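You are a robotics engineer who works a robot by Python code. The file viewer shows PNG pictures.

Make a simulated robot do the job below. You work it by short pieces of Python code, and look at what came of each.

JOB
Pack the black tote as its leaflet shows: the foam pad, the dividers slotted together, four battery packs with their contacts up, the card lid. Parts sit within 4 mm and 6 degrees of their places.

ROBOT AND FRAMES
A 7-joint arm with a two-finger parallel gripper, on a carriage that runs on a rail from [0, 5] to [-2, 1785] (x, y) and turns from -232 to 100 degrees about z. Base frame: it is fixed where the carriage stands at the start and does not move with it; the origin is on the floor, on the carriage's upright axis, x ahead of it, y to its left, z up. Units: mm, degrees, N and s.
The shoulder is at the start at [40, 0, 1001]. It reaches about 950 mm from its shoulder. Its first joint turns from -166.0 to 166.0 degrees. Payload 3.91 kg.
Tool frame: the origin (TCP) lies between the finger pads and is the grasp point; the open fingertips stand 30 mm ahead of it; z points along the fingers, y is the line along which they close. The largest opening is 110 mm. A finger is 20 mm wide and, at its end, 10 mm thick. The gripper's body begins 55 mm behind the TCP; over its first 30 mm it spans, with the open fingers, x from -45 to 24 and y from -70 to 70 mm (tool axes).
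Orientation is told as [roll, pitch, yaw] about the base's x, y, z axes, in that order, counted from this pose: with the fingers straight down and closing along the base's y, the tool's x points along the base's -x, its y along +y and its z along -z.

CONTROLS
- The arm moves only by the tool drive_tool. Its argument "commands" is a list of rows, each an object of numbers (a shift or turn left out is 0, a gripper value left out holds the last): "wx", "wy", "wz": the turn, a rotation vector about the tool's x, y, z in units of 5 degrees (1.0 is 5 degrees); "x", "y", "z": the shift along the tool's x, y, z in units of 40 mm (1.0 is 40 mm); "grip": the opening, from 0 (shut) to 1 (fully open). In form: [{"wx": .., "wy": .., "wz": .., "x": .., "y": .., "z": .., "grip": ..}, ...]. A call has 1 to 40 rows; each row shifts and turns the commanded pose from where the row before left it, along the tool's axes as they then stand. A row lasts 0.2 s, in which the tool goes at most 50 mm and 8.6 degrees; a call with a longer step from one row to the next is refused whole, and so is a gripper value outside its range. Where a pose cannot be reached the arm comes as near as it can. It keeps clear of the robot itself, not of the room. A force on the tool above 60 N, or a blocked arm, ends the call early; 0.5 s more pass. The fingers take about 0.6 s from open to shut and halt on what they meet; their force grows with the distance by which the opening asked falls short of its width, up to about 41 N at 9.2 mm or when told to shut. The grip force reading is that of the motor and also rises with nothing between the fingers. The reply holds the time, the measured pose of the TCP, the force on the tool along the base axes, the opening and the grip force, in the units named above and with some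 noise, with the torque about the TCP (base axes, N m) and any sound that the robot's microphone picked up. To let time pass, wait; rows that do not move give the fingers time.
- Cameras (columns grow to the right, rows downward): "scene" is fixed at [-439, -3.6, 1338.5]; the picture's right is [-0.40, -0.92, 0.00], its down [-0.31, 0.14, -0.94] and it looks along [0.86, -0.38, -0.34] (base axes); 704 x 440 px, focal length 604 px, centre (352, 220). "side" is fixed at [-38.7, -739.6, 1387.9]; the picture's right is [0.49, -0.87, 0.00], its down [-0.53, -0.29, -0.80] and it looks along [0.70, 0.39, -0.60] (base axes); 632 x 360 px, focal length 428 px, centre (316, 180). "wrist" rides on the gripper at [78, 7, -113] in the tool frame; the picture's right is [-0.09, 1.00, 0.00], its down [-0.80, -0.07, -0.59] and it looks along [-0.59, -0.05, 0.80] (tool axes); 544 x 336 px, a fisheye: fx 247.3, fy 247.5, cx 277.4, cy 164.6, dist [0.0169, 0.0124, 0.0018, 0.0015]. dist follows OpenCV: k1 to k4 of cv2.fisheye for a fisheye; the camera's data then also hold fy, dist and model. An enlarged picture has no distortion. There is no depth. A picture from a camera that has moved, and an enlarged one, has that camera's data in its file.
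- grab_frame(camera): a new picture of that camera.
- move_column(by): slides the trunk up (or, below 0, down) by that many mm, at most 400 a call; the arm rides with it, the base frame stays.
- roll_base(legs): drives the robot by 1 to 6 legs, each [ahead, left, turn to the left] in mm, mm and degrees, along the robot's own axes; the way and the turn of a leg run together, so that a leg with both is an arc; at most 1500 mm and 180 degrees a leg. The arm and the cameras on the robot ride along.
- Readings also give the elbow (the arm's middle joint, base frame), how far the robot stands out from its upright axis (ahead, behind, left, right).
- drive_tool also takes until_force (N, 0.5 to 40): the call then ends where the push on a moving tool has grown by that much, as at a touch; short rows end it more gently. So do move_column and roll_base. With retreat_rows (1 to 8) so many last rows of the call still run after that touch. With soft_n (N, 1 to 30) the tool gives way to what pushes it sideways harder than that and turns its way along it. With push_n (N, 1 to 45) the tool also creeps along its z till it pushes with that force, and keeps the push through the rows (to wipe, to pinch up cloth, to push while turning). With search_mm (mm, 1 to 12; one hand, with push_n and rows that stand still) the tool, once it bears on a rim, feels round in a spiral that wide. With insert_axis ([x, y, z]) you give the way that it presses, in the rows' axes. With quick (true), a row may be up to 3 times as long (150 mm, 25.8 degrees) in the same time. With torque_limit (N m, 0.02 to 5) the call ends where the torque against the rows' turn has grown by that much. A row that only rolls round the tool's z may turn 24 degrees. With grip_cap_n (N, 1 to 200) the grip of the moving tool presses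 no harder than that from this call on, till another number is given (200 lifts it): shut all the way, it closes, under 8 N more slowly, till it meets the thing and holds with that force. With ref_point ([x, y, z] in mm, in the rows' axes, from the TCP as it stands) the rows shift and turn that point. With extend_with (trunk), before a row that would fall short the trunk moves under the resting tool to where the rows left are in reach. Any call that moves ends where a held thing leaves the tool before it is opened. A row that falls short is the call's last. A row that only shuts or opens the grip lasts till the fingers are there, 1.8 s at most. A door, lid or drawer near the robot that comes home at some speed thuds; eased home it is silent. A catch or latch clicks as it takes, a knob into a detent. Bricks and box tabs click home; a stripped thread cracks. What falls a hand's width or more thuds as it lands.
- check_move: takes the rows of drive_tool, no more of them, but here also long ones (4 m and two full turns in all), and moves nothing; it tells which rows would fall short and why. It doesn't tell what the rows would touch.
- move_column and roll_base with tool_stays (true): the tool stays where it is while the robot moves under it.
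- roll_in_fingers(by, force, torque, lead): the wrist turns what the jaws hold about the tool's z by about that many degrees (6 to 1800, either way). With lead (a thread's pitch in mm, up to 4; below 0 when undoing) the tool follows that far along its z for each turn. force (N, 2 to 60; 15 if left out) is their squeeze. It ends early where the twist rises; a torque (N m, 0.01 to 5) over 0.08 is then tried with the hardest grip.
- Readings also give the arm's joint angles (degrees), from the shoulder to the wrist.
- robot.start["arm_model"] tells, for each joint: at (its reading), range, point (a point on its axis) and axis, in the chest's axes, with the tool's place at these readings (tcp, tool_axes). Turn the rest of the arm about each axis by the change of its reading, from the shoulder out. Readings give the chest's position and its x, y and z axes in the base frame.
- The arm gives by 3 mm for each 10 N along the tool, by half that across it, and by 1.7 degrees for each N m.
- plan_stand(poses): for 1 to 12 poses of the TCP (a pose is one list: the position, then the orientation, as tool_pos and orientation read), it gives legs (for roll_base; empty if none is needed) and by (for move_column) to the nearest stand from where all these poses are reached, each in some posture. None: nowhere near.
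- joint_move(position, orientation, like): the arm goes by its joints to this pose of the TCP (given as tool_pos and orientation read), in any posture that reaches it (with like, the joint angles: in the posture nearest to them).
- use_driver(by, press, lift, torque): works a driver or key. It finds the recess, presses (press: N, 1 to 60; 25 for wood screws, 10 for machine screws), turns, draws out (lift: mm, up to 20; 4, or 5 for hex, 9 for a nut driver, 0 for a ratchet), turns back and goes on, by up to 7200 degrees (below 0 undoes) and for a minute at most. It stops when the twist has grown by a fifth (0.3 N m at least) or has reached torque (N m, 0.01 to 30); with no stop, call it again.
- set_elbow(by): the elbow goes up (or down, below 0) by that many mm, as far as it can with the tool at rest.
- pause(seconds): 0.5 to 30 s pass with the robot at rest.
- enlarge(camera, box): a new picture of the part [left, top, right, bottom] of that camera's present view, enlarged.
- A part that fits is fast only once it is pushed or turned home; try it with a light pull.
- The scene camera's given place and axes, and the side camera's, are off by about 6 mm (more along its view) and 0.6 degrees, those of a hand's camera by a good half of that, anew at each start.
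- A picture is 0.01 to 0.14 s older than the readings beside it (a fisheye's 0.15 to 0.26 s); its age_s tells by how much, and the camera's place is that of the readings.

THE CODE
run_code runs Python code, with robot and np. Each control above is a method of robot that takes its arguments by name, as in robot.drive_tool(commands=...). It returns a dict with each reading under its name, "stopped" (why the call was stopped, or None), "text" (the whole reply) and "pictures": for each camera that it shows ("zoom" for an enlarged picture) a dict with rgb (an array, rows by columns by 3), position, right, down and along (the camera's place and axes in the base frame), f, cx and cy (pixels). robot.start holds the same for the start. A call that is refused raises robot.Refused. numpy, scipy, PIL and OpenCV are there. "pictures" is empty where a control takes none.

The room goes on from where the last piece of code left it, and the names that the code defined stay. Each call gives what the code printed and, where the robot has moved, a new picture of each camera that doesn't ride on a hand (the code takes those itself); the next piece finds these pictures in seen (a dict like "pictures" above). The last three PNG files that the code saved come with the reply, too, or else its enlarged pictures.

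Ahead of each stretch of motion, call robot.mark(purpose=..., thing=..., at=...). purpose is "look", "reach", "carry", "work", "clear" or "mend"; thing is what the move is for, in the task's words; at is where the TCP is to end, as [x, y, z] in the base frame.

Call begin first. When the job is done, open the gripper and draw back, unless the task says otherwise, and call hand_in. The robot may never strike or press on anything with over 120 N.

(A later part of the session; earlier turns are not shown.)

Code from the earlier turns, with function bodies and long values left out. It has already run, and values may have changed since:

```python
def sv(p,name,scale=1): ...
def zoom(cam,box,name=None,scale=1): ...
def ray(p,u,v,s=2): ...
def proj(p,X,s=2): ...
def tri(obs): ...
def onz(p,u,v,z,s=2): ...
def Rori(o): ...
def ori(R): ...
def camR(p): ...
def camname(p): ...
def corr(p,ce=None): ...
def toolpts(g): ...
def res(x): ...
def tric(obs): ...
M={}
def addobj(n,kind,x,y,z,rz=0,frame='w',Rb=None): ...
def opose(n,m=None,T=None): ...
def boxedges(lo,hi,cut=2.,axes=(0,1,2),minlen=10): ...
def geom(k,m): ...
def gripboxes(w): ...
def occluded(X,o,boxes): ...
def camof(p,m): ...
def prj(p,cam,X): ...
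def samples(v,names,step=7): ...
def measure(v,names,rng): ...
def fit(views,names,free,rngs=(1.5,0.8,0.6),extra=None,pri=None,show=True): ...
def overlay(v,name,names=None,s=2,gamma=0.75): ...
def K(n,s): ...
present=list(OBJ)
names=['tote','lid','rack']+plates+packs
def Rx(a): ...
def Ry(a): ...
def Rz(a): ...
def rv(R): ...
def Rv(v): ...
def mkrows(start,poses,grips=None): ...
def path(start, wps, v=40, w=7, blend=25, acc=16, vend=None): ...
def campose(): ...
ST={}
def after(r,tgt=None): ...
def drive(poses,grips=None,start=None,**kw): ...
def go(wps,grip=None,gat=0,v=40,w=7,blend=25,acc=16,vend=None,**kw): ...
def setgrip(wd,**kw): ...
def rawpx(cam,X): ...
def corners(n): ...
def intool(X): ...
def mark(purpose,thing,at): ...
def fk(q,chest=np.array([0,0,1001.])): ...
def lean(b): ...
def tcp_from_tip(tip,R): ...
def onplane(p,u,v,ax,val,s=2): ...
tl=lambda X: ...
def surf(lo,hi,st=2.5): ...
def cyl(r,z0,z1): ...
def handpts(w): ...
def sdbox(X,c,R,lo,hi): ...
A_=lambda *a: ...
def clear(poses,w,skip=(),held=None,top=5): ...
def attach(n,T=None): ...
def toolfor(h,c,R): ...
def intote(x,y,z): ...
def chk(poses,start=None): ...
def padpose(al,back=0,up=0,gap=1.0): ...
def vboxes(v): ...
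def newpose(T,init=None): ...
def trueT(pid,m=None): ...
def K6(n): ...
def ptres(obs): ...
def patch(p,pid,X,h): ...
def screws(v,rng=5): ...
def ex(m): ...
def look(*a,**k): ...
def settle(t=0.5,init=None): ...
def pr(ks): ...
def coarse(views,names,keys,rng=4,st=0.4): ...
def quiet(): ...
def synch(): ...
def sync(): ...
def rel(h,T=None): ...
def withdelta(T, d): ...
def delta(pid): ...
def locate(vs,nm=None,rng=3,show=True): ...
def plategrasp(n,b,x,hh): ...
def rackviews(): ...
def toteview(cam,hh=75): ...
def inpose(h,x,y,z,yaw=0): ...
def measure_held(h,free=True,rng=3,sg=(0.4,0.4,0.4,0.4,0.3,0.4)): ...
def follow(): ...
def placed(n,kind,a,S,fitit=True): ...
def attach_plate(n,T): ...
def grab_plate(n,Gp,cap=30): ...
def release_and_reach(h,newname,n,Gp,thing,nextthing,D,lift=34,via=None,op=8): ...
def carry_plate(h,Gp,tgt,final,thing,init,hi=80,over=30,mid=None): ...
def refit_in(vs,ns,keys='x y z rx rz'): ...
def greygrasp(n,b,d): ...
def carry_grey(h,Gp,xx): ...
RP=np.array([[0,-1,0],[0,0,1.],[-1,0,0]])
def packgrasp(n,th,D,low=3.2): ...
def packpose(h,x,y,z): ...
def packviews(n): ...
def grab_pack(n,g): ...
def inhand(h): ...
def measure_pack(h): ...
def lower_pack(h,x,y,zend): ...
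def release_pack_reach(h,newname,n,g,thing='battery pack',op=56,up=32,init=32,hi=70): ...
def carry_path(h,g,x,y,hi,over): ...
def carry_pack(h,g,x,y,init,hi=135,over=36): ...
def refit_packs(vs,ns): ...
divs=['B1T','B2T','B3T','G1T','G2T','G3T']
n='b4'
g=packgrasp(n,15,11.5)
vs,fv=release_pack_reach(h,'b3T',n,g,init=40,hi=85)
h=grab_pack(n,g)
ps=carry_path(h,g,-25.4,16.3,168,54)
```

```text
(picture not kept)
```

```python
for a in ('b1T','b2T','b3T'): names.remove(a)
vs=carry_pack(h,g,-25.4,16.3,init=38,hi=165,over=50)
overlay(vs[-2],'b.png',s=1.2)
```

```text
clear: held-b3T 6.8@22; held-G2T 7.7@22; held-B3T 7.7@22; held-G3T 7.8@22; held-B2T 8.3@22 (23 rows)
clear: held-b2T 27.7@13; held-b3T 35.2@16; held-b1T 37.4@16; held-lid 45.1@0; fing-stem 63.5@0 (17 rows)
check: every row is in reach
t 172.0 stopped None | read [515.8, -363.8, 957.1] [0.8, 74.6, 89.4] | cam [ 515.88 -364.64  958.96] [ 1.07 74.63 89.54] | F [-0.5, 0.6, -1.6] M [0.04, 0.02, -0.03] w 44.3 g 40.9
   err [ 0.98 -1.01 -0.62] [0.07 0.31 0.26] q [23.2, 38.0, 5.1, 105.3, -96.4, 69.7, -38.8] chest [0.3, -0.5, 1000.5]
    ["joints allow a turn about the tool's z of: [210.0, -130.0]"]
t 172.5 stopped None | read [515.7, -363.9, 957.1] [0.8, 74.6, 89.4] | cam [ 515.87 -364.74  958.96] [ 1.07 74.63 89.53] | F [-0.5, 1.0, -0.7] M [0.04, 0.0, 0.02] w 44.3 g 41.4
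   err [ 0.96 -1.11 -0.62] [0.07 0.31 0.25] q [23.2, 38.0, 5.1, 105.3, -96.4, 69.7, -38.8] chest [0.3, -0.5, 1000.5]
    ['mean force: [-0.2, 0.16, -1.11]']
n 336 rms 0.218 tote.x=539.05±0.08; tote.y=-403.85±0.05; tote.rz=-1.71±0.06
coarse ['T46.0', 'T46.1', 'T46.2'] [-0.  -1.2 -0.4] score 251.9 median 85.9
n 1620 rms 0.235 T46.0=0.03±0.10; T46.1=-0.87±0.09; T46.2=-1.14±0.15; T46.3=0.17±0.03; T46.4=0.02±0.02; T46.5=-0.42±0.02
held corners in tote [[-24.53, 3.29, 150.13], [-24.76, 2.71, 70.23], [-24.48, 25.88, 149.97], [-24.71, 25.3, 70.07]]
tip in pack [-38.7   -0.1    5.36] lean [  0.08 -15.95   0.13] depth 10.87
pack foot [-24.74  14.01  70.15] tilt [-0.41  0.16 -0.13]
at 173 s; pictures: scene, side, b.png
```

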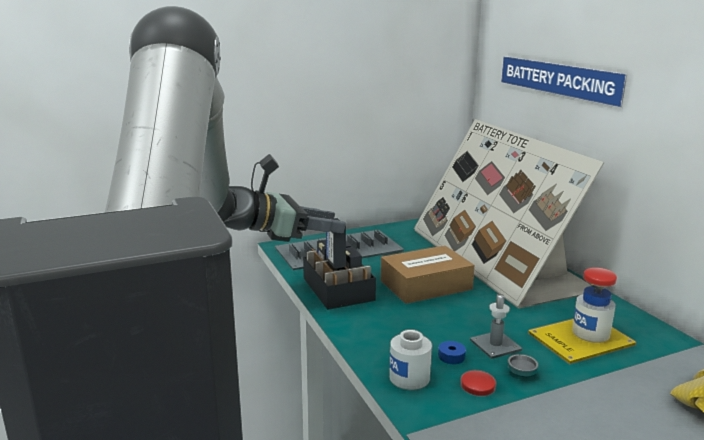

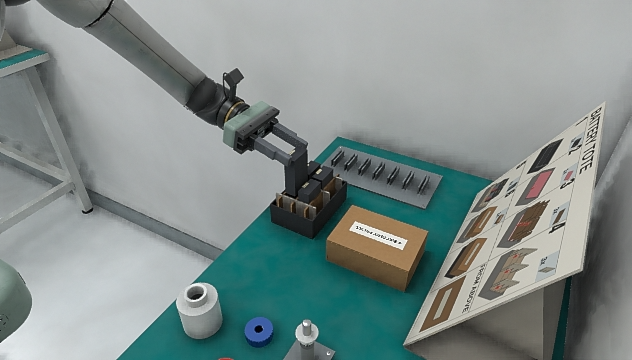

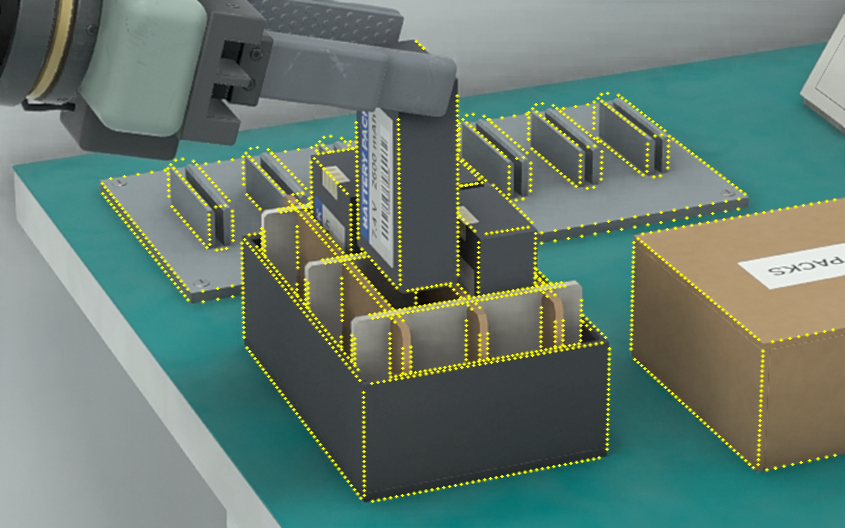

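```python
sync()
vs=lower_pack(h,-25.4,15.4,19.0)
clear([trueT(ST['pid'])],56)
c,R=opose('lid');Rl=R@Rz(180)@lean(8);Gl=(tcp_from_tip(c+R@A_(2,0,M['l.H']-26),Rl),Rl);print(Gl[0],ori(Rl),np.linalg.norm(Gl[0]-205*Rl[:,2]-[40,0,1001]))
def lidpath(T):
    p,Rt=T;pre=Gl[0]+[0,0,40];Rf=Rl@Rz(180);d=rv(Rf@Rt.T);p1=A_(p[0],p[1],M['zt']+140)
    W=[(p1,Rt,20)]+[(p1+(pre-p1)*s+[0,0,26*np.sin(np.pi*s)],Rv(d*s)@Rt@Rz(180*s),60) for s in (0.25,0.5,0.75,1)]
    return path(T,W,vend=9,acc=14,w=8.4)
ps=lidpath(trueT(ST['pid']));clear(ps[:3],56);clear(ps[3:],110);chk(ps+[Gl],trueT(ST['pid']))
overlay(vs[-1],'a.png',s=1.2)
```

```text
sync [ 1.   -1.98 -1.76] [ 0.24  0.34 -0.17]
t 175.6 stopped None | read [513.6, -363.4, 907.1] [0.8, 74.6, 89.4] | cam [ 513.32 -365.97  907.5 ] [ 0.92 74.65 89.44] | F [-0.5, -0.7, -1.3] M [0.04, -0.02, 0.0] w 44.3 g 40.7
   err [-1.64 -1.16  0.66] [-0.6   0.11  0.34] q [22.3, 43.7, 3.9, 105.3, -98.5, 69.9, -32.7] chest [0.4, -0.5, 1000.5]
    ["joints allow a turn about the tool's z of: [210.0, -140.0]"]
t 176.1 stopped None | read [513.6, -363.4, 907.0] [0.8, 74.6, 89.4] | cam [ 513.32 -365.97  907.49] [ 0.93 74.65 89.46] | F [0.4, 0.2, -1.4] M [0.04, 0.01, 0.02] w 44.3 g 41.4
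   err [-1.64 -1.16  0.65] [-0.6   0.12  0.34] q [22.3, 43.7, 3.9, 105.3, -98.5, 69.9, -32.7] chest [0.3, -0.5, 1000.5]
    ['mean force: [0.05, -0.03, -1.26]']
n 423 rms 0.222 tote.x=539.01±0.05; tote.y=-403.86±0.04; tote.rz=-1.73±0.05
coarse ['T47.0', 'T47.1', 'T47.2'] [1.2 2.  0.8] score 470.9 median 161.9
n 1811 rms 0.235 T47.0=1.33±0.05; T47.1=1.07±0.05; T47.2=-0.20±0.08; T47.3=0.19±0.02; T47.4=0.06±0.01; T47.5=-0.49±0.02
held corners in tote [[-25.72, 3.95, 99.59], [-26.14, 3.46, 19.69], [-25.64, 26.54, 99.45], [-26.06, 26.04, 19.55]]
tip in pack [-38.7   -0.03   5.37] lean [  0.   -15.9    0.01] depth 10.87
pack foot [-26.1   14.75  19.62] tilt [-0.35  0.3  -0.2 ]
clear: fing-b3T 1.2@0; fing-b1T 16.8@0; fing-b2T 17.3@0; fing-G2T 24.1@0; fing-G3T 24.4@0 (1 rows)
[ 487.14 -564.47  857.23] [  0.    -8.   -90.07] 700.5073417426993
clear: fing-b3T 10.9@0; fing-b2T 20.4@0; fing-b1T 20.8@0; fing-G2T 33.7@0; fing-G3T 34.0@0 (3 rows)
clear: fing-b2T -6.5@8; fing-lid 12.8@23; fing-B1T 13.1@9; fing-G3T 13.5@7; fing-b1T 17.0@12 (24 rows)
check: every row is in reach
at 176 s; pictures: scene, side, a.png
```

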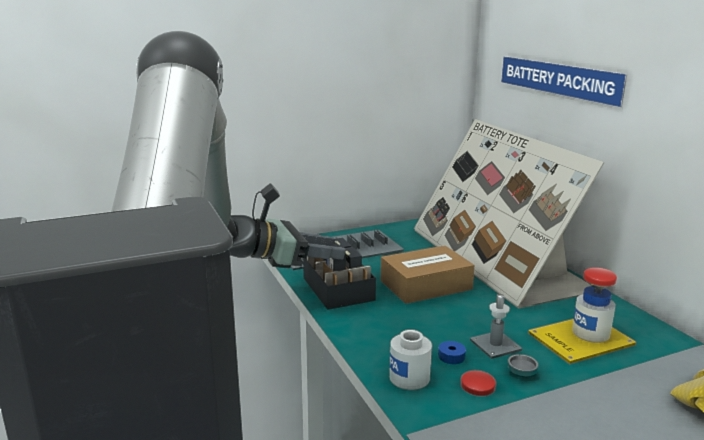

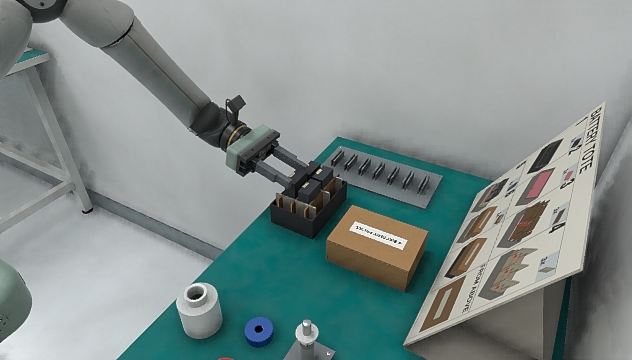

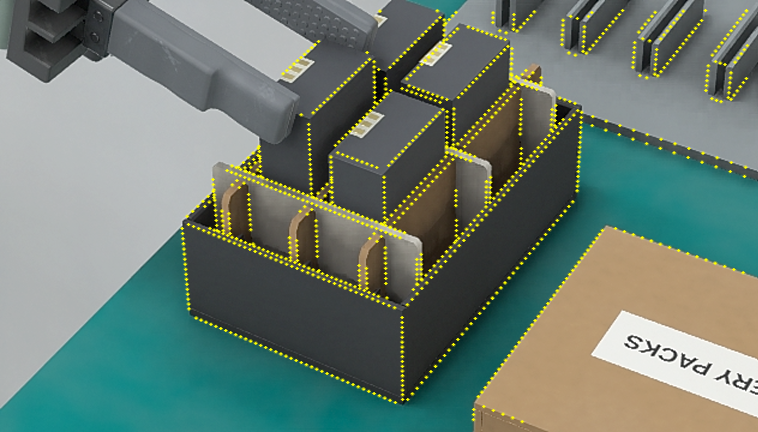

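```python
sync();c,R=rel(h);foot=c+R@A_(M['b.L']/2,0,M['b.H']/2);foot[2]=7.2
present.remove(h);placed('b4T','b',foot-RP@A_(M['b.L']/2,0,M['b.H']/2),RP,fitit=False)
def lidpath(T):
    p,Rt=T;pre=Gl[0]+[0,0,40];Rf=Rl@Rz(180);d=rv(Rf@Rt.T);p1=A_(p[0],p[1],M['zt']+140)
    W=[(p1,Rt,20)]+[(p1+(pre-p1)*s+[0,0,44*np.sin(np.pi*s)],Rv(d*s)@Rt@Rz(180*s),60) for s in (0.25,0.5,0.75,1)]
    return path(T,W,vend=9,acc=14,w=8.4)
ps=lidpath(ST['cmd']);gs=[None]*len(ps);gs[17]=110
clear(ps[2:17],56);clear(ps[15:],110)
hp=handpts(56);zmin=min((p+X@R.T)[:,2].min() for p,R in ps[3:16] for k,X in hp.items() if k in('fing',));print(zmin-M['zt'])
assert zmin-M['zt']>98
mark('clear','battery pack',ST['cmd'][0]+[0,0,35]);setgrip(56)
mark('reach','card lid',Gl[0]);drive(ps,gs);pid=settle(init=30)
fv=[toteview('scene',90),toteview('side',90)]
fit(fv,['tote'],K('tote','x y rz'));follow()
vs=[look('wrist',corners('lid'),pad=15),look('scene',np.r_[corners('lid'),intool([[0,60,0],[0,-60,0]])]),look('side',np.r_[corners('lid'),intool([[0,60,0],[0,-60,0]])])]
fit(vs[1:],['lid'],K('lid','x y rz'))
wv=[vs[0]]+rackviews()[:1];locate(wv,['lid','rack'],rng=4)
T=trueT(pid);print('off',T[0]-ps[-1][0],rv(T[1]@ps[-1][1].T))
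overlay(vs[0],'a.png',s=1.3);sv(fv[0]['p'],'b.png',1.5);sv(fv[1]['p'],'c.png',1.5)
```

```text
sync [-0.31 -0.09  0.45] [-0.4   0.18 -0.15]
clear: fing-b2T 24.6@7; fing-b4T 32.7@2; fing-b3T 41.7@0; fing-b1T 43.6@0; fing-G3T 48.0@12 (15 rows)
clear: fing-lid 12.8@11; fing-b2T 18.3@0; fing-b1T 28.8@0; fing-B1T 31.0@0; fing-G2T 31.1@0 (12 rows)
104.34925439733809
t 176.7 stopped None | read [513.6, -363.4, 907.2] [0.8, 74.6, 89.4] | cam [ 513.34 -365.98  907.6 ] [ 0.89 74.65 89.42] | F [0.4, 0.0, -0.6] M [0.0, 0.03, 0.03] w 56.2 g 0.1
   err [-1.31 -1.08  0.31] [-0.2  -0.07  0.49] q [22.3, 43.7, 3.9, 105.3, -98.5, 69.9, -32.7] chest [0.3, -0.5, 1000.5]
    ['mean force: [0.23, 0.02, -0.16]', "joints allow a turn about the tool's z of: [210.0, -140.0]"]
t 182.3 stopped None | read [489.2, -564.5, 896.9] [-0.1, -7.9, -89.6] | cam [ 489.14 -564.8   895.73] [ -0.03  -8.02 -89.39] | F [0.8, 0.9, 0.1] M [-0.03, 0.02, -0.04] w 110.0 g 0.1
   err [ 1.99 -0.32 -1.5 ] [-0.02  0.03  0.68] q [56.1, 59.1, 15.0, 48.4, -19.5, 68.2, 47.1] chest [0.3, -0.6, 1000.1]
    ["joints allow a turn about the tool's z of: [140.0, -230.0]"]
t 182.8 stopped None | read [489.3, -564.2, 897.2] [-0.1, -7.9, -89.5] | cam [ 489.27 -564.48  896.  ] [ -0.04  -8.06 -89.29] | F [-0.3, -0.3, -0.9] M [-0.01, 0.0, 0.01] w 110.0 g 0.1
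   err [ 2.13 -0.01 -1.23] [-0.06  0.04  0.77] q [56.1, 59.1, 15.1, 48.5, -19.5, 68.2, 47.0] chest [0.3, -0.5, 1000.1]
    ['mean force: [0.29, 0.25, 0.3]']
n 358 rms 0.221 tote.x=539.06±0.07; tote.y=-403.86±0.05; tote.rz=-1.75±0.05
n 416 rms 0.236 lid.x=487.10±0.05; lid.y=-570.63±0.05; lid.rz=89.94±0.05
coarse ['T48.0', 'T48.1', 'T48.2'] [-1.6  0.4 -0. ] score 249.1 median 83.4
n 357 rms 0.218 T48.0=-1.93±0.05; T48.1=0.06±0.04; T48.2=1.08±0.08; T48.3=-0.02±0.04; T48.4=-0.04±0.03; T48.5=-0.54±0.03
off [ 0.19  0.06 -0.15] [-0.08  0.01  0.24]
at 183 s; pictures: scene, side, a.png, b.png, c.png
```

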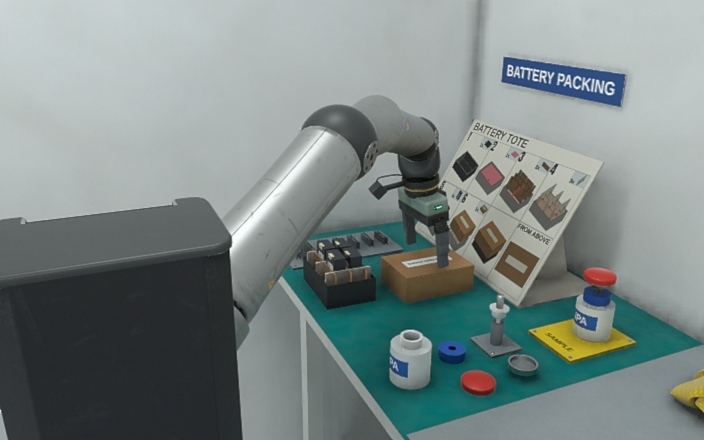

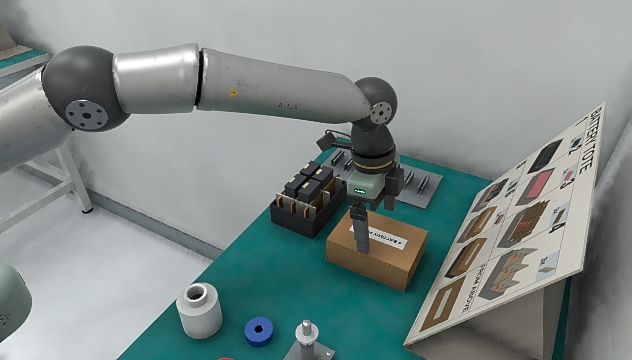

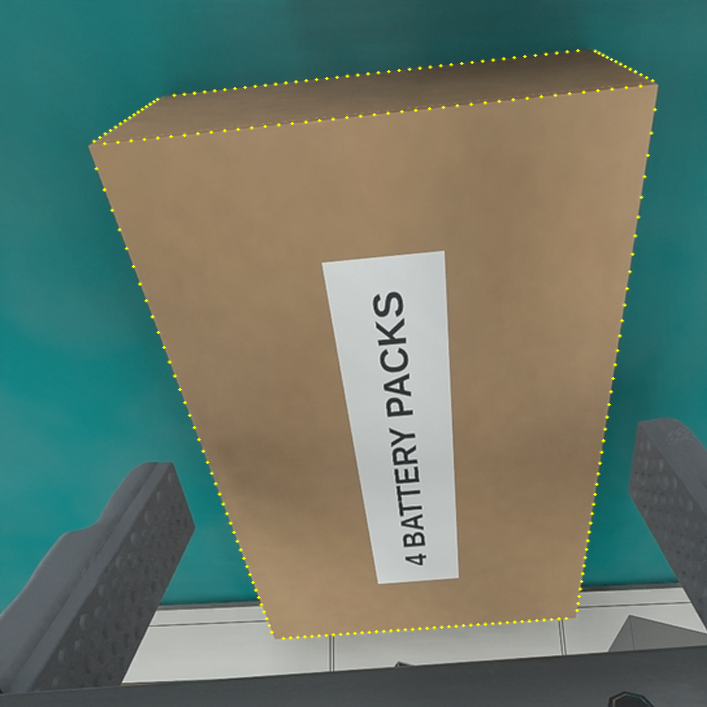

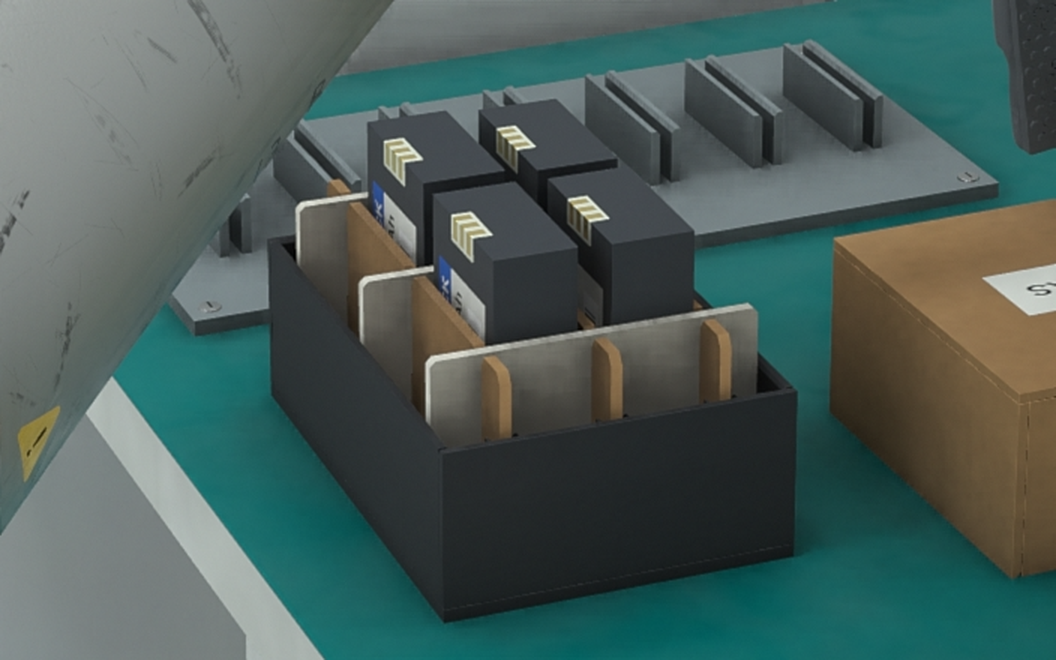

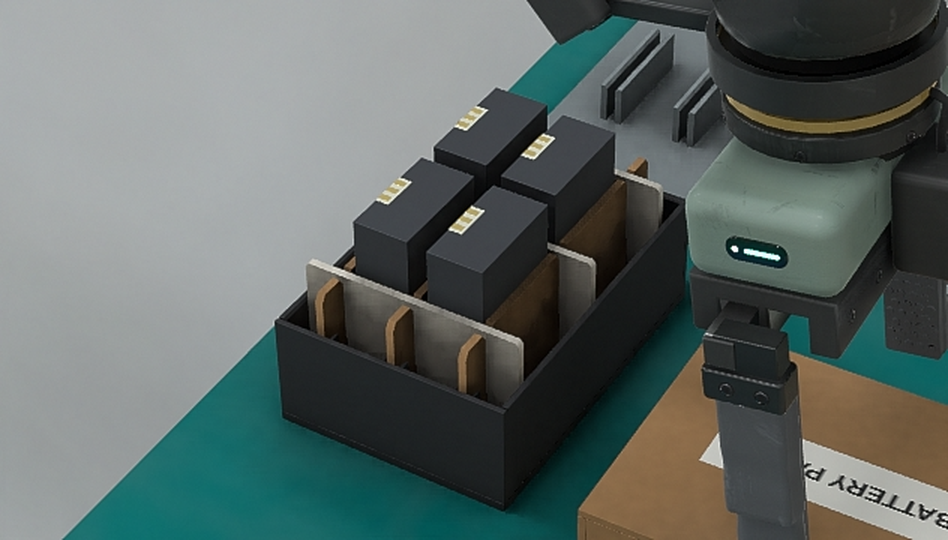

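```python
c0,Rt=opose('tote');pc,psd=corr(fv[0]['p']),corr(fv[1]['p'])
obs={'b4':[((494,261),(354,223)),((578,247),(408,241)),((513,181),(474,176)),((434,193),(422,157))],
'b2':[((611,243),(427,253)),((694,230),(482,273)),((627,166),(547,205)),((548,177),(494,186))],
'b3':[((425,182),(434,150)),((505,170),(484,167)),((446,110),(547,105)),((367,122),(497,88))],
'b1':[((538,170),(501,177)),((617,158),(553,196)),((556,99),(615,133)),((479,110),(563,115))]}
for k,o in obs.items():
    X=np.array([(tri([(pc,*a,1.5),(psd,*b,1.5)])[0]-c0)@Rt for a,b in o]);print(k,'top centre',X.mean(0),'z',X[:,2])
refit_in(fv,divs,'x y z rx ry rz');quiet()
```

```text
b4 top centre [-25.8   14.81  86.93] z [86.54 86.93 86.96 87.29]
b2 top centre [-27.17 -16.58  86.96] z [86.72 87.02 87.02 87.09]
b3 top centre [26.19 14.51 86.97] z [86.79 87.29 87.11 86.69]
b1 top centre [ 23.36 -16.19  87.05] z [86.96 87.28 86.99 86.99]
B1T [  0.28 -29.64   6.65] [-0.12 -0.03  0.02]
B2T [0.19 0.28 6.54] [-0.03  0.06 -0.04]
B3T [ 0.13 30.25  6.66] [ 0.04 -0.03 -0.02]
G1T [52.78  0.19  6.46] [  0.2   -0.04 -90.29]
G2T [0.61 0.22 6.67] [  0.69  -0.14 -90.3 ]
G3T [-51.14   0.37   6.75] [  0.5   -0.09 -90.11]
at 183 s; pictures: q.png
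```

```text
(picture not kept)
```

```python
sync();c,R=opose('lid');Rl=R@Rz(180)@lean(8);Gl=(tcp_from_tip(c+R@A_(0,0,M['l.H']-26),Rl),Rl)
mark('reach','card lid',Gl[0])
r=drive([(Gl[0]+[0,0,z],Gl[1]) for z in (36,31,26,21,16,11,6,2,0)],until_force=4)
assert not r['stopped']
r=setgrip(90,grip_cap_n=14)
pid=settle()
vs=[look('wrist',corners('lid'),pad=15),look('scene',np.r_[corners('lid'),intool([[0,60,0],[0,-60,0]])]),look('side',np.r_[corners('lid'),intool([[0,60,0],[0,-60,0]])])]
fit(vs[1:],['lid'],K('lid','x y rz'))
wv=[vs[0]]+rackviews()[:1];locate(wv,['lid','rack'],rng=4)
T=trueT(pid);h=attach('lid',T);names.remove('lid');present.remove('lid');present.append(h);sync();pr(K(h,'x y z'))
tgt=inpose(h,0,0,72,180);fin=inpose(h,0,0,37,180);print(tgt[0],ori(tgt[1]))
hi=inpose(h,0,0,118,180)
ps=path(ST['cmd'],[(Gl[0]+[0,0,30],Gl[1],15),(Gl[0]+[0,22,116],Rz(14)@Gl[1],40),hi+(20,),tgt],vend=7,w=8,acc=12)
clear(ps[1:-3],105,held=h);chk(ps+[fin]);print([np.round(p-tgt[0],1).tolist()+[round(ori(R)[2],1)] for p,R in ps[-6:]])
overlay(vs[0],'a.png',s=1.1)
```

```text
sync [ 0.19  0.06 -0.15] [-0.08  0.01  0.24]
t 185.1 stopped None | read [488.5, -566.0, 856.2] [0.0, -8.0, -90.0] | cam [ 489.94 -566.18  855.4 ] [ -0.08  -7.93 -89.88] | F [0.1, 0.2, 0.0] M [0.0, -0.02, 0.04] w 110.0 g 0.0
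   err [ 2.83  0.27 -1.83] [0.07 0.08 0.17] q [55.9, 61.6, 14.1, 49.8, -19.5, 64.3, 47.9] chest [0.3, -0.5, 1000.1]
    ["joints allow a turn about the tool's z of: [140.0, -230.0]"]
t 185.9 stopped None | read [488.5, -566.0, 856.1] [0.0, -8.0, -90.0] | cam [ 489.96 -566.18  855.3 ] [ -0.07  -7.93 -89.88] | F [-0.4, -1.1, -0.9] M [0.01, 0.0, -0.04] w 105.7 g 12.8
   err [ 2.85  0.27 -1.94] [0.07 0.07 0.18] q [55.9, 61.6, 14.1, 49.8, -19.5, 64.3, 47.9] chest [0.3, -0.5, 1000.1]
    ['mean force: [-0.18, -0.06, -0.2]', "joints allow a turn about the tool's z of: [140.0, -230.0]"]
t 186.4 stopped None | read [488.5, -566.0, 856.1] [0.0, -8.0, -90.0] | cam [ 489.94 -566.19  855.3 ] [ -0.07  -7.93 -89.89] | F [-0.1, -0.3, -0.3] M [-0.01, -0.01, 0.01] w 105.7 g 12.3
   err [ 2.83  0.27 -1.93] [0.07 0.07 0.17] q [55.9, 61.6, 14.1, 49.9, -19.5, 64.3, 47.9] chest [0.3, -0.5, 1000.1]
    ['mean force: [-0.2, -0.21, -0.02]']
n 406 rms 0.236 lid.x=487.52±0.05; lid.y=-570.66±0.04; lid.rz=89.91±0.05
coarse ['T49.0', 'T49.1', 'T49.2'] [-0.4 -0.   0.4] score 136.1 median 33.9
n 235 rms 0.23 T49.0=-2.35±0.06; T49.1=0.07±0.03; T49.2=1.57±0.10; T49.3=-0.17±0.05; T49.4=-0.05±0.08; T49.5=-0.38±0.04
sync [ 0.48  0.34 -0.36] [-0.11  0.02 -0.22]
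lidH.x=3.38; lidH.y=-0.02; lidH.z=56.00
[ 534.52 -403.66  928.87] [-0.02 -8.11 -1.94]
clear: held-b2T 13.7@13; held-b3T 14.6@13; held-b4T 14.8@13; held-b1T 16.3@13; held-table 26.5@0 (14 rows)
check: every row is in reach
[[-6.0, -17.8, 45.8, np.float64(-11.3)], [-2.2, -6.4, 45.8, np.float64(-5.3)], [-0.0, -0.1, 29.9, np.float64(-2.0)], [0.0, 0.0, 13.3, np.float64(-1.9)], [0.0, 0.0, 3.3, np.float64(-1.9)], [0.0, 0.0, 0.0, np.float64(-1.9)]]
at 186 s; pictures: scene, side, a.png
```

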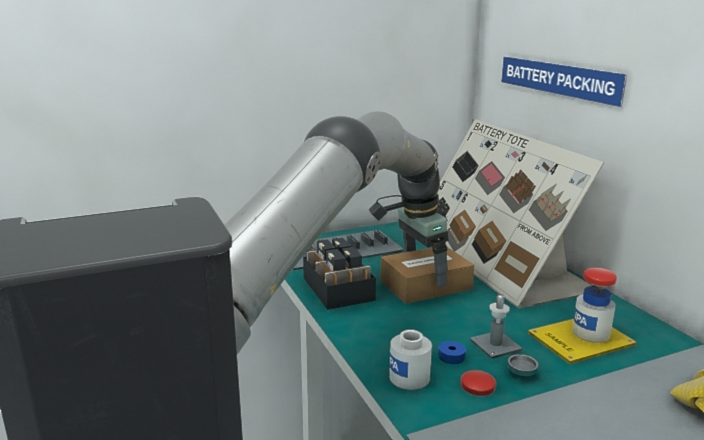

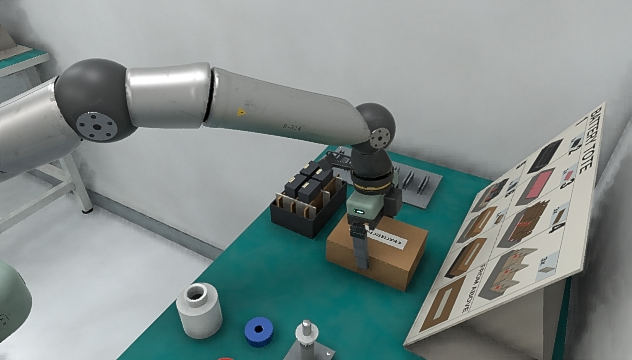

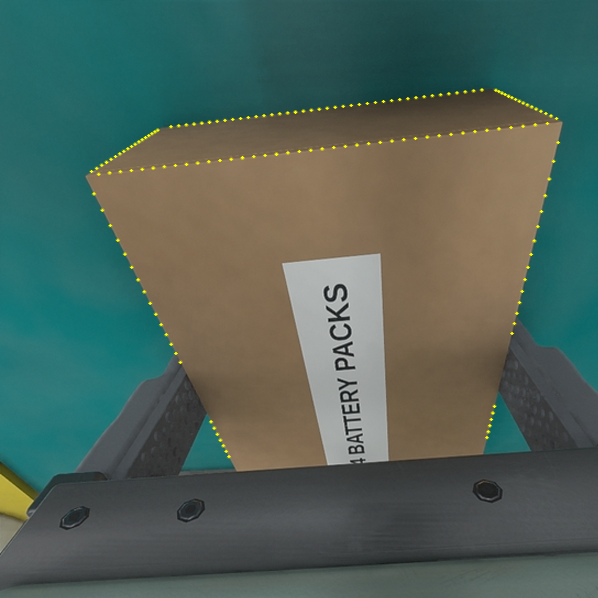

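```python
mark('carry','card lid',fin[0])
drive(ps);pid=settle(init=10)
def measure_lid():
    pid=ST['pid'];hk=K(h,'x y z rx ry rz')
    v=look('wrist',corners(h),pad=15);fit([v],[h],hk,pri={k:(M[k],0.7) for k in hk},show=False)
    fv=[look(c,np.r_[corners(h),corners('tote')]) for c in('scene','side')]
    coarse(fv,[h],K6(f'T{pid}')[:3],rng=4)
    fit(fv+[v],['tote',h],K6(f'T{pid}')+K('tote','x y rz')+hk,pri={k:(M[k],0.3) for k in hk},show=False);pr(K6(f'T{pid}')+K('tote','x y rz')+hk)
    c,R=rel(h);print('lid in tote',c,rv(R@Rz(180)));return fv
fv=measure_lid()
overlay(fv[0],'a.png',names=['tote',h],s=1.2);overlay(fv[1],'b.png',names=['tote',h],s=1.2)
```

```text
t 190.3 stopped None | read [534.8, -404.0, 928.6] [0.4, -8.4, -1.6] | cam [ 533.51 -403.13  928.33] [ 0.33 -8.29 -1.45] | F [0.8, 0.2, 0.6] M [-0.02, 0.01, 0.02] w 105.7 g 12.7
   err [-1.01  0.53 -0.54] [ 0.34 -0.19  0.53] q [63.2, 46.6, 38.1, 75.9, -25.2, 59.6, -23.0] chest [0.3, -0.5, 1000.7]
    ["joints allow a turn about the tool's z of: [240.0, -170.0]"]
t 190.8 stopped None | read [534.8, -403.9, 928.9] [0.4, -8.4, -1.6] | cam [ 533.53 -402.95  928.65] [ 0.32 -8.3  -1.46] | F [-0.6, -0.6, 0.0] M [0.03, 0.0, 0.03] w 105.7 g 12.6
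   err [-0.99  0.7  -0.22] [ 0.33 -0.2   0.53] q [63.2, 46.6, 38.1, 76.0, -25.2, 59.6, -23.0] chest [0.3, -0.5, 1000.7]
    ['mean force: [0.08, 0.16, -0.41]']
coarse ['T50.0', 'T50.1', 'T50.2'] [ 1.2 -1.2 -0. ] score 146.6 median 44.7
T50.0=1.12; T50.1=-1.57; T50.2=0.78; T50.3=0.02; T50.4=-0.16; T50.5=-0.40; tote.x=539.25; tote.y=-403.88; tote.rz=-1.72; lidH.x=3.39; lidH.y=-0.07; lidH.z=56.15; lidH.rx=0.01; lidH.ry=-0.01; lidH.rz=-0.00
lid in tote [ 0.32 -0.53 72.44] [ 0.36 -0.34  0.1 ]
at 191 s; pictures: scene, side, a.png, b.png
```

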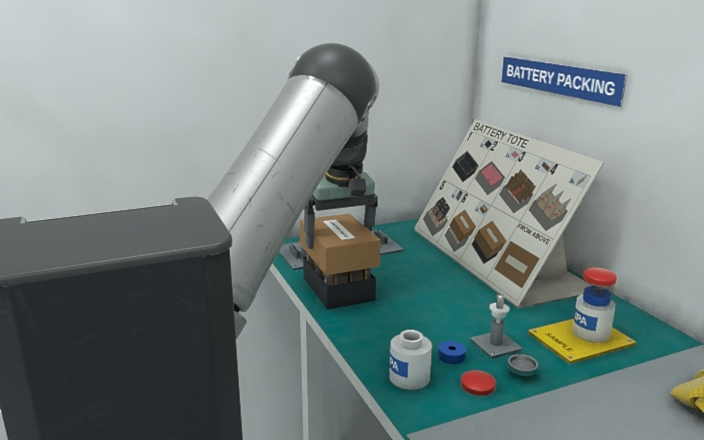

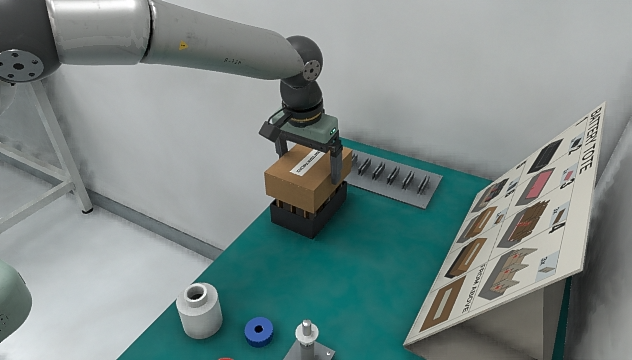

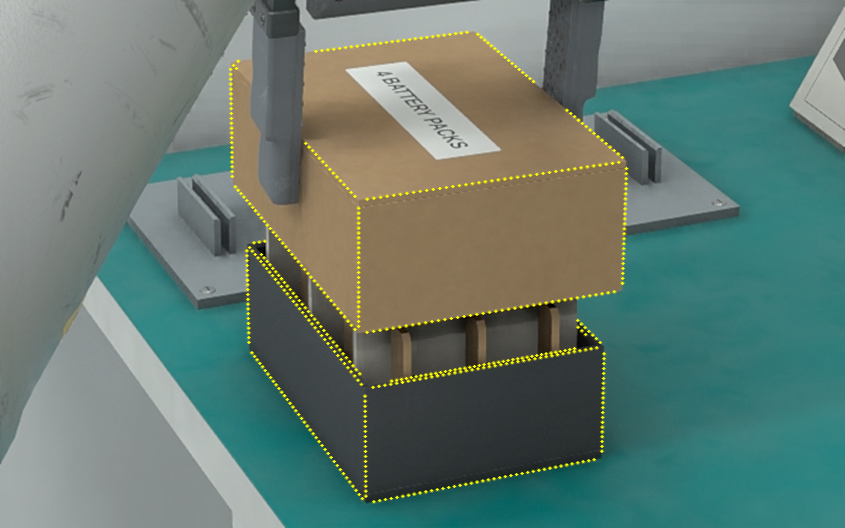

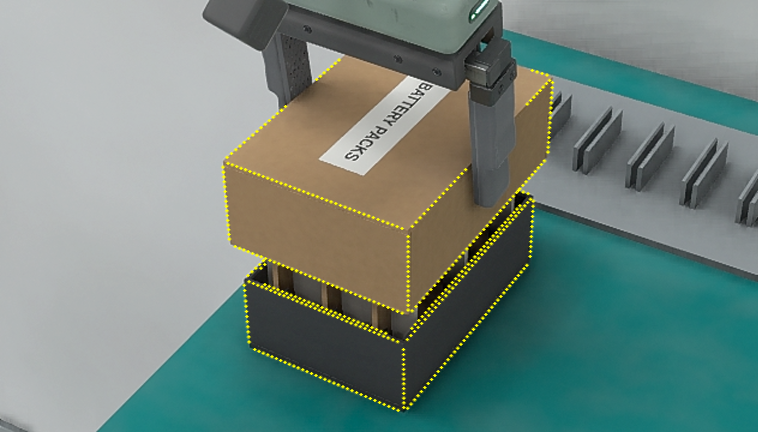

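```python
sync()
r=drive([inpose(h,0,0,z,180) for z in (70,66,61,56,52,49,46,43,40.5,39,38,37,36,35,34,33)],until_force=5)
pid=settle()
fv=measure_lid()
overlay(fv[0],'a.png',names=['tote',h],s=1.2)
```

```text
sync [ 0.14 -0.87  0.56] [ 0.35 -0.36  0.13]
t 194.4 stopped stopped in row 15: the force on the tool changed by as much as was asked; the commanded pose now lies on the row's line, as far along as the tool got | read [533.8, -403.3, 894.0] [-0.1, -8.0, -1.5] | cam [ 534.   -404.05  894.72] [-0.05 -8.07 -1.5 ] | F [-0.4, 0.6, -0.1] M [0.02, 0.0, -0.02] w 105.7 g 11.7
   err [-0.7  -0.41  4.71] [-0.03  0.04  0.4 ] q [62.4, 48.4, 36.2, 78.2, -26.4, 55.5, -22.1] chest [0.3, -0.5, 1000.7]
    ["joints allow a turn about the tool's z of: [240.0, -170.0]", "stopped in row 15: the force on the tool changed by as much as was asked; the commanded pose now lies on the row's line, as far along as the tool got"]
t 194.9 stopped None | read [533.8, -403.3, 894.1] [-0.1, -8.1, -1.5] | cam [ 533.92 -403.99  894.74] [-0.07 -8.08 -1.51] | F [-0.5, -0.1, 0.1] M [0.02, 0.01, -0.02] w 105.7 g 12.5
   err [-0.08  0.06  0.02] [-0.01 -0.01 -0.01] q [62.4, 48.4, 36.2, 78.2, -26.4, 55.5, -22.1] chest [0.3, -0.5, 1000.7]
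    ['mean force: [0.56, 0.19, 0.36]']
coarse ['T51.0', 'T51.1', 'T51.2'] [-1.6  2.4 -0.8] score 167.4 median 41.8
T51.0=-0.05; T51.1=0.71; T51.2=-0.14; T51.3=-0.01; T51.4=-0.14; T51.5=-0.36; tote.x=539.24; tote.y=-403.87; tote.rz=-1.73; lidH.x=3.40; lidH.y=-0.09; lidH.z=56.13; lidH.rx=0.05; lidH.ry=0.00; lidH.rz=-0.00
lid in tote [-0.72  0.26 37.61] [-0.1  -0.12  0.04]
at 195 s; pictures: scene, side, a.png
```

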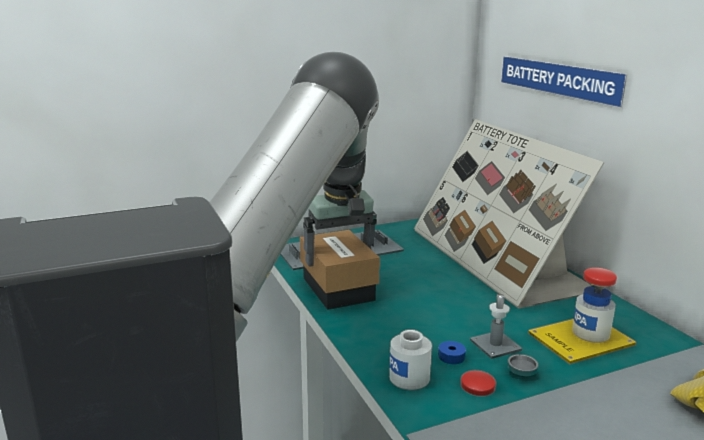

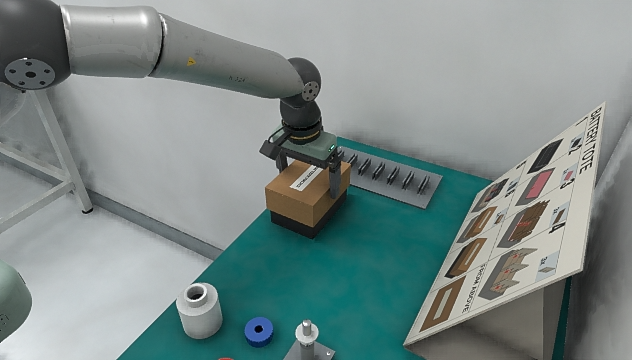

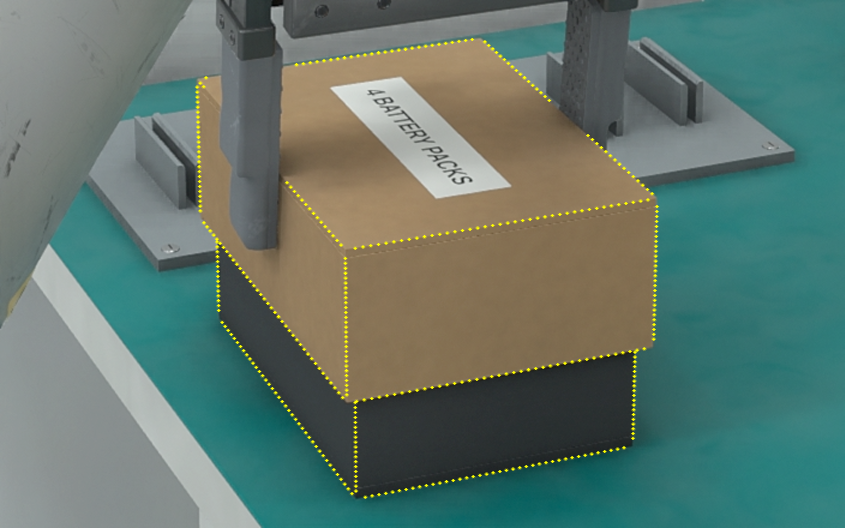

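```python
sync();p,Rt=ST['cmd'];c,R=rel(h);present.remove(h);placed('lidT','l',c,R)
end=(p+[-45,35,150],Rt)
mark('clear','card lid',end[0]);setgrip(110)
r=go([(p+[0,0,70],Rt,25),end],acc=10,vend=12)
ST['pid']=newpose(ST['T'],pid)
fv=[toteview('scene',92),toteview('side',92)]
fit(fv,['tote','lidT'],K('tote','x y rz')+K('lidT','x y z rx ry rz'),show=False);pr(K('tote','x y rz'))
c,R=rel('lidT');print('lid in tote',c,rv(R@Rz(180)))
sv(fv[0]['p'],'a.png',1.2)
```

```text
sync [-0.14  0.77 -0.12] [-0.03 -0.15 -0.37]
t 195.5 stopped None | read [533.8, -403.3, 894.0] [-0.1, -8.0, -1.5] | cam [ 534.   -404.07  894.73] [-0.05 -8.07 -1.51] | F [1.2, 0.4, -0.2] M [-0.03, -0.02, -0.01] w 109.9 g 0.1
   err [ 0.14 -0.8   0.12] [0.03 0.15 0.35] q [62.4, 48.4, 36.2, 78.2, -26.4, 55.5, -22.1] chest [0.3, -0.5, 1000.7]
    ['mean force: [-0.36, 0.17, -0.12]', "joints allow a turn about the tool's z of: [240.0, -170.0]"]
t 197.4 stopped None | read [489.7, -367.1, 1044.1] [-0.1, -8.1, -1.5] | cam [ 489.35 -367.47 1043.87] [-0.07 -8.04 -1.44] | F [0.5, 0.3, 0.1] M [-0.01, 0.01, 0.0] w 109.9 g 0.1
   err [ 0.48  0.81 -0.74] [0.01 0.19 0.43] q [69.2, 32.2, 42.6, 81.6, -18.6, 67.2, -24.8] chest [0.3, -0.4, 1000.7]
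    ["joints allow a turn about the tool's z of: [220.0, -170.0]"]
tote.x=539.16; tote.y=-403.85; tote.rz=-1.74
lid in tote [-0.61  0.02 37.55] [-0.05 -0.1   0.13]
at 197 s; pictures: scene, side, a.png
```

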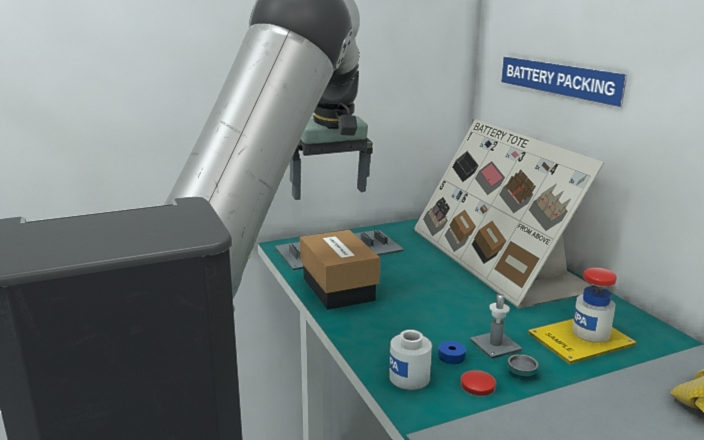

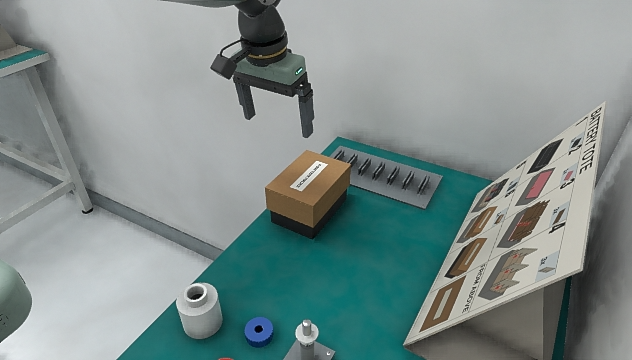

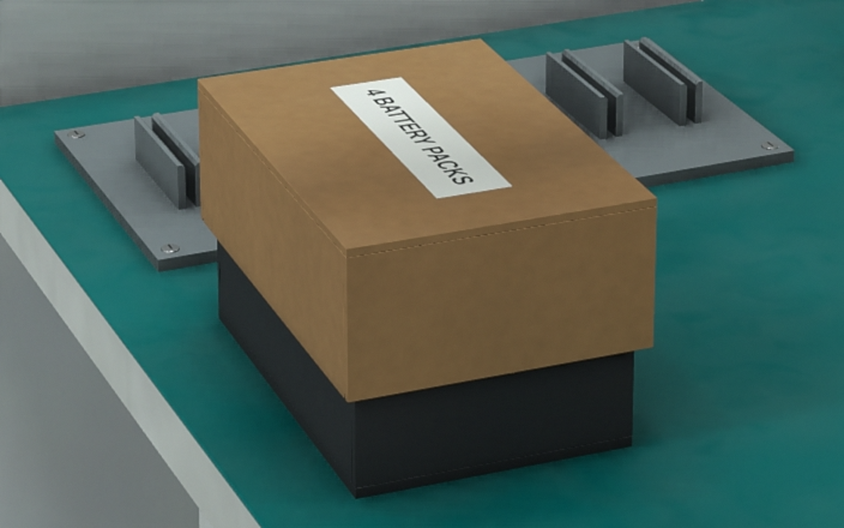

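Request:
hand_in()

```text
Handed in.
```

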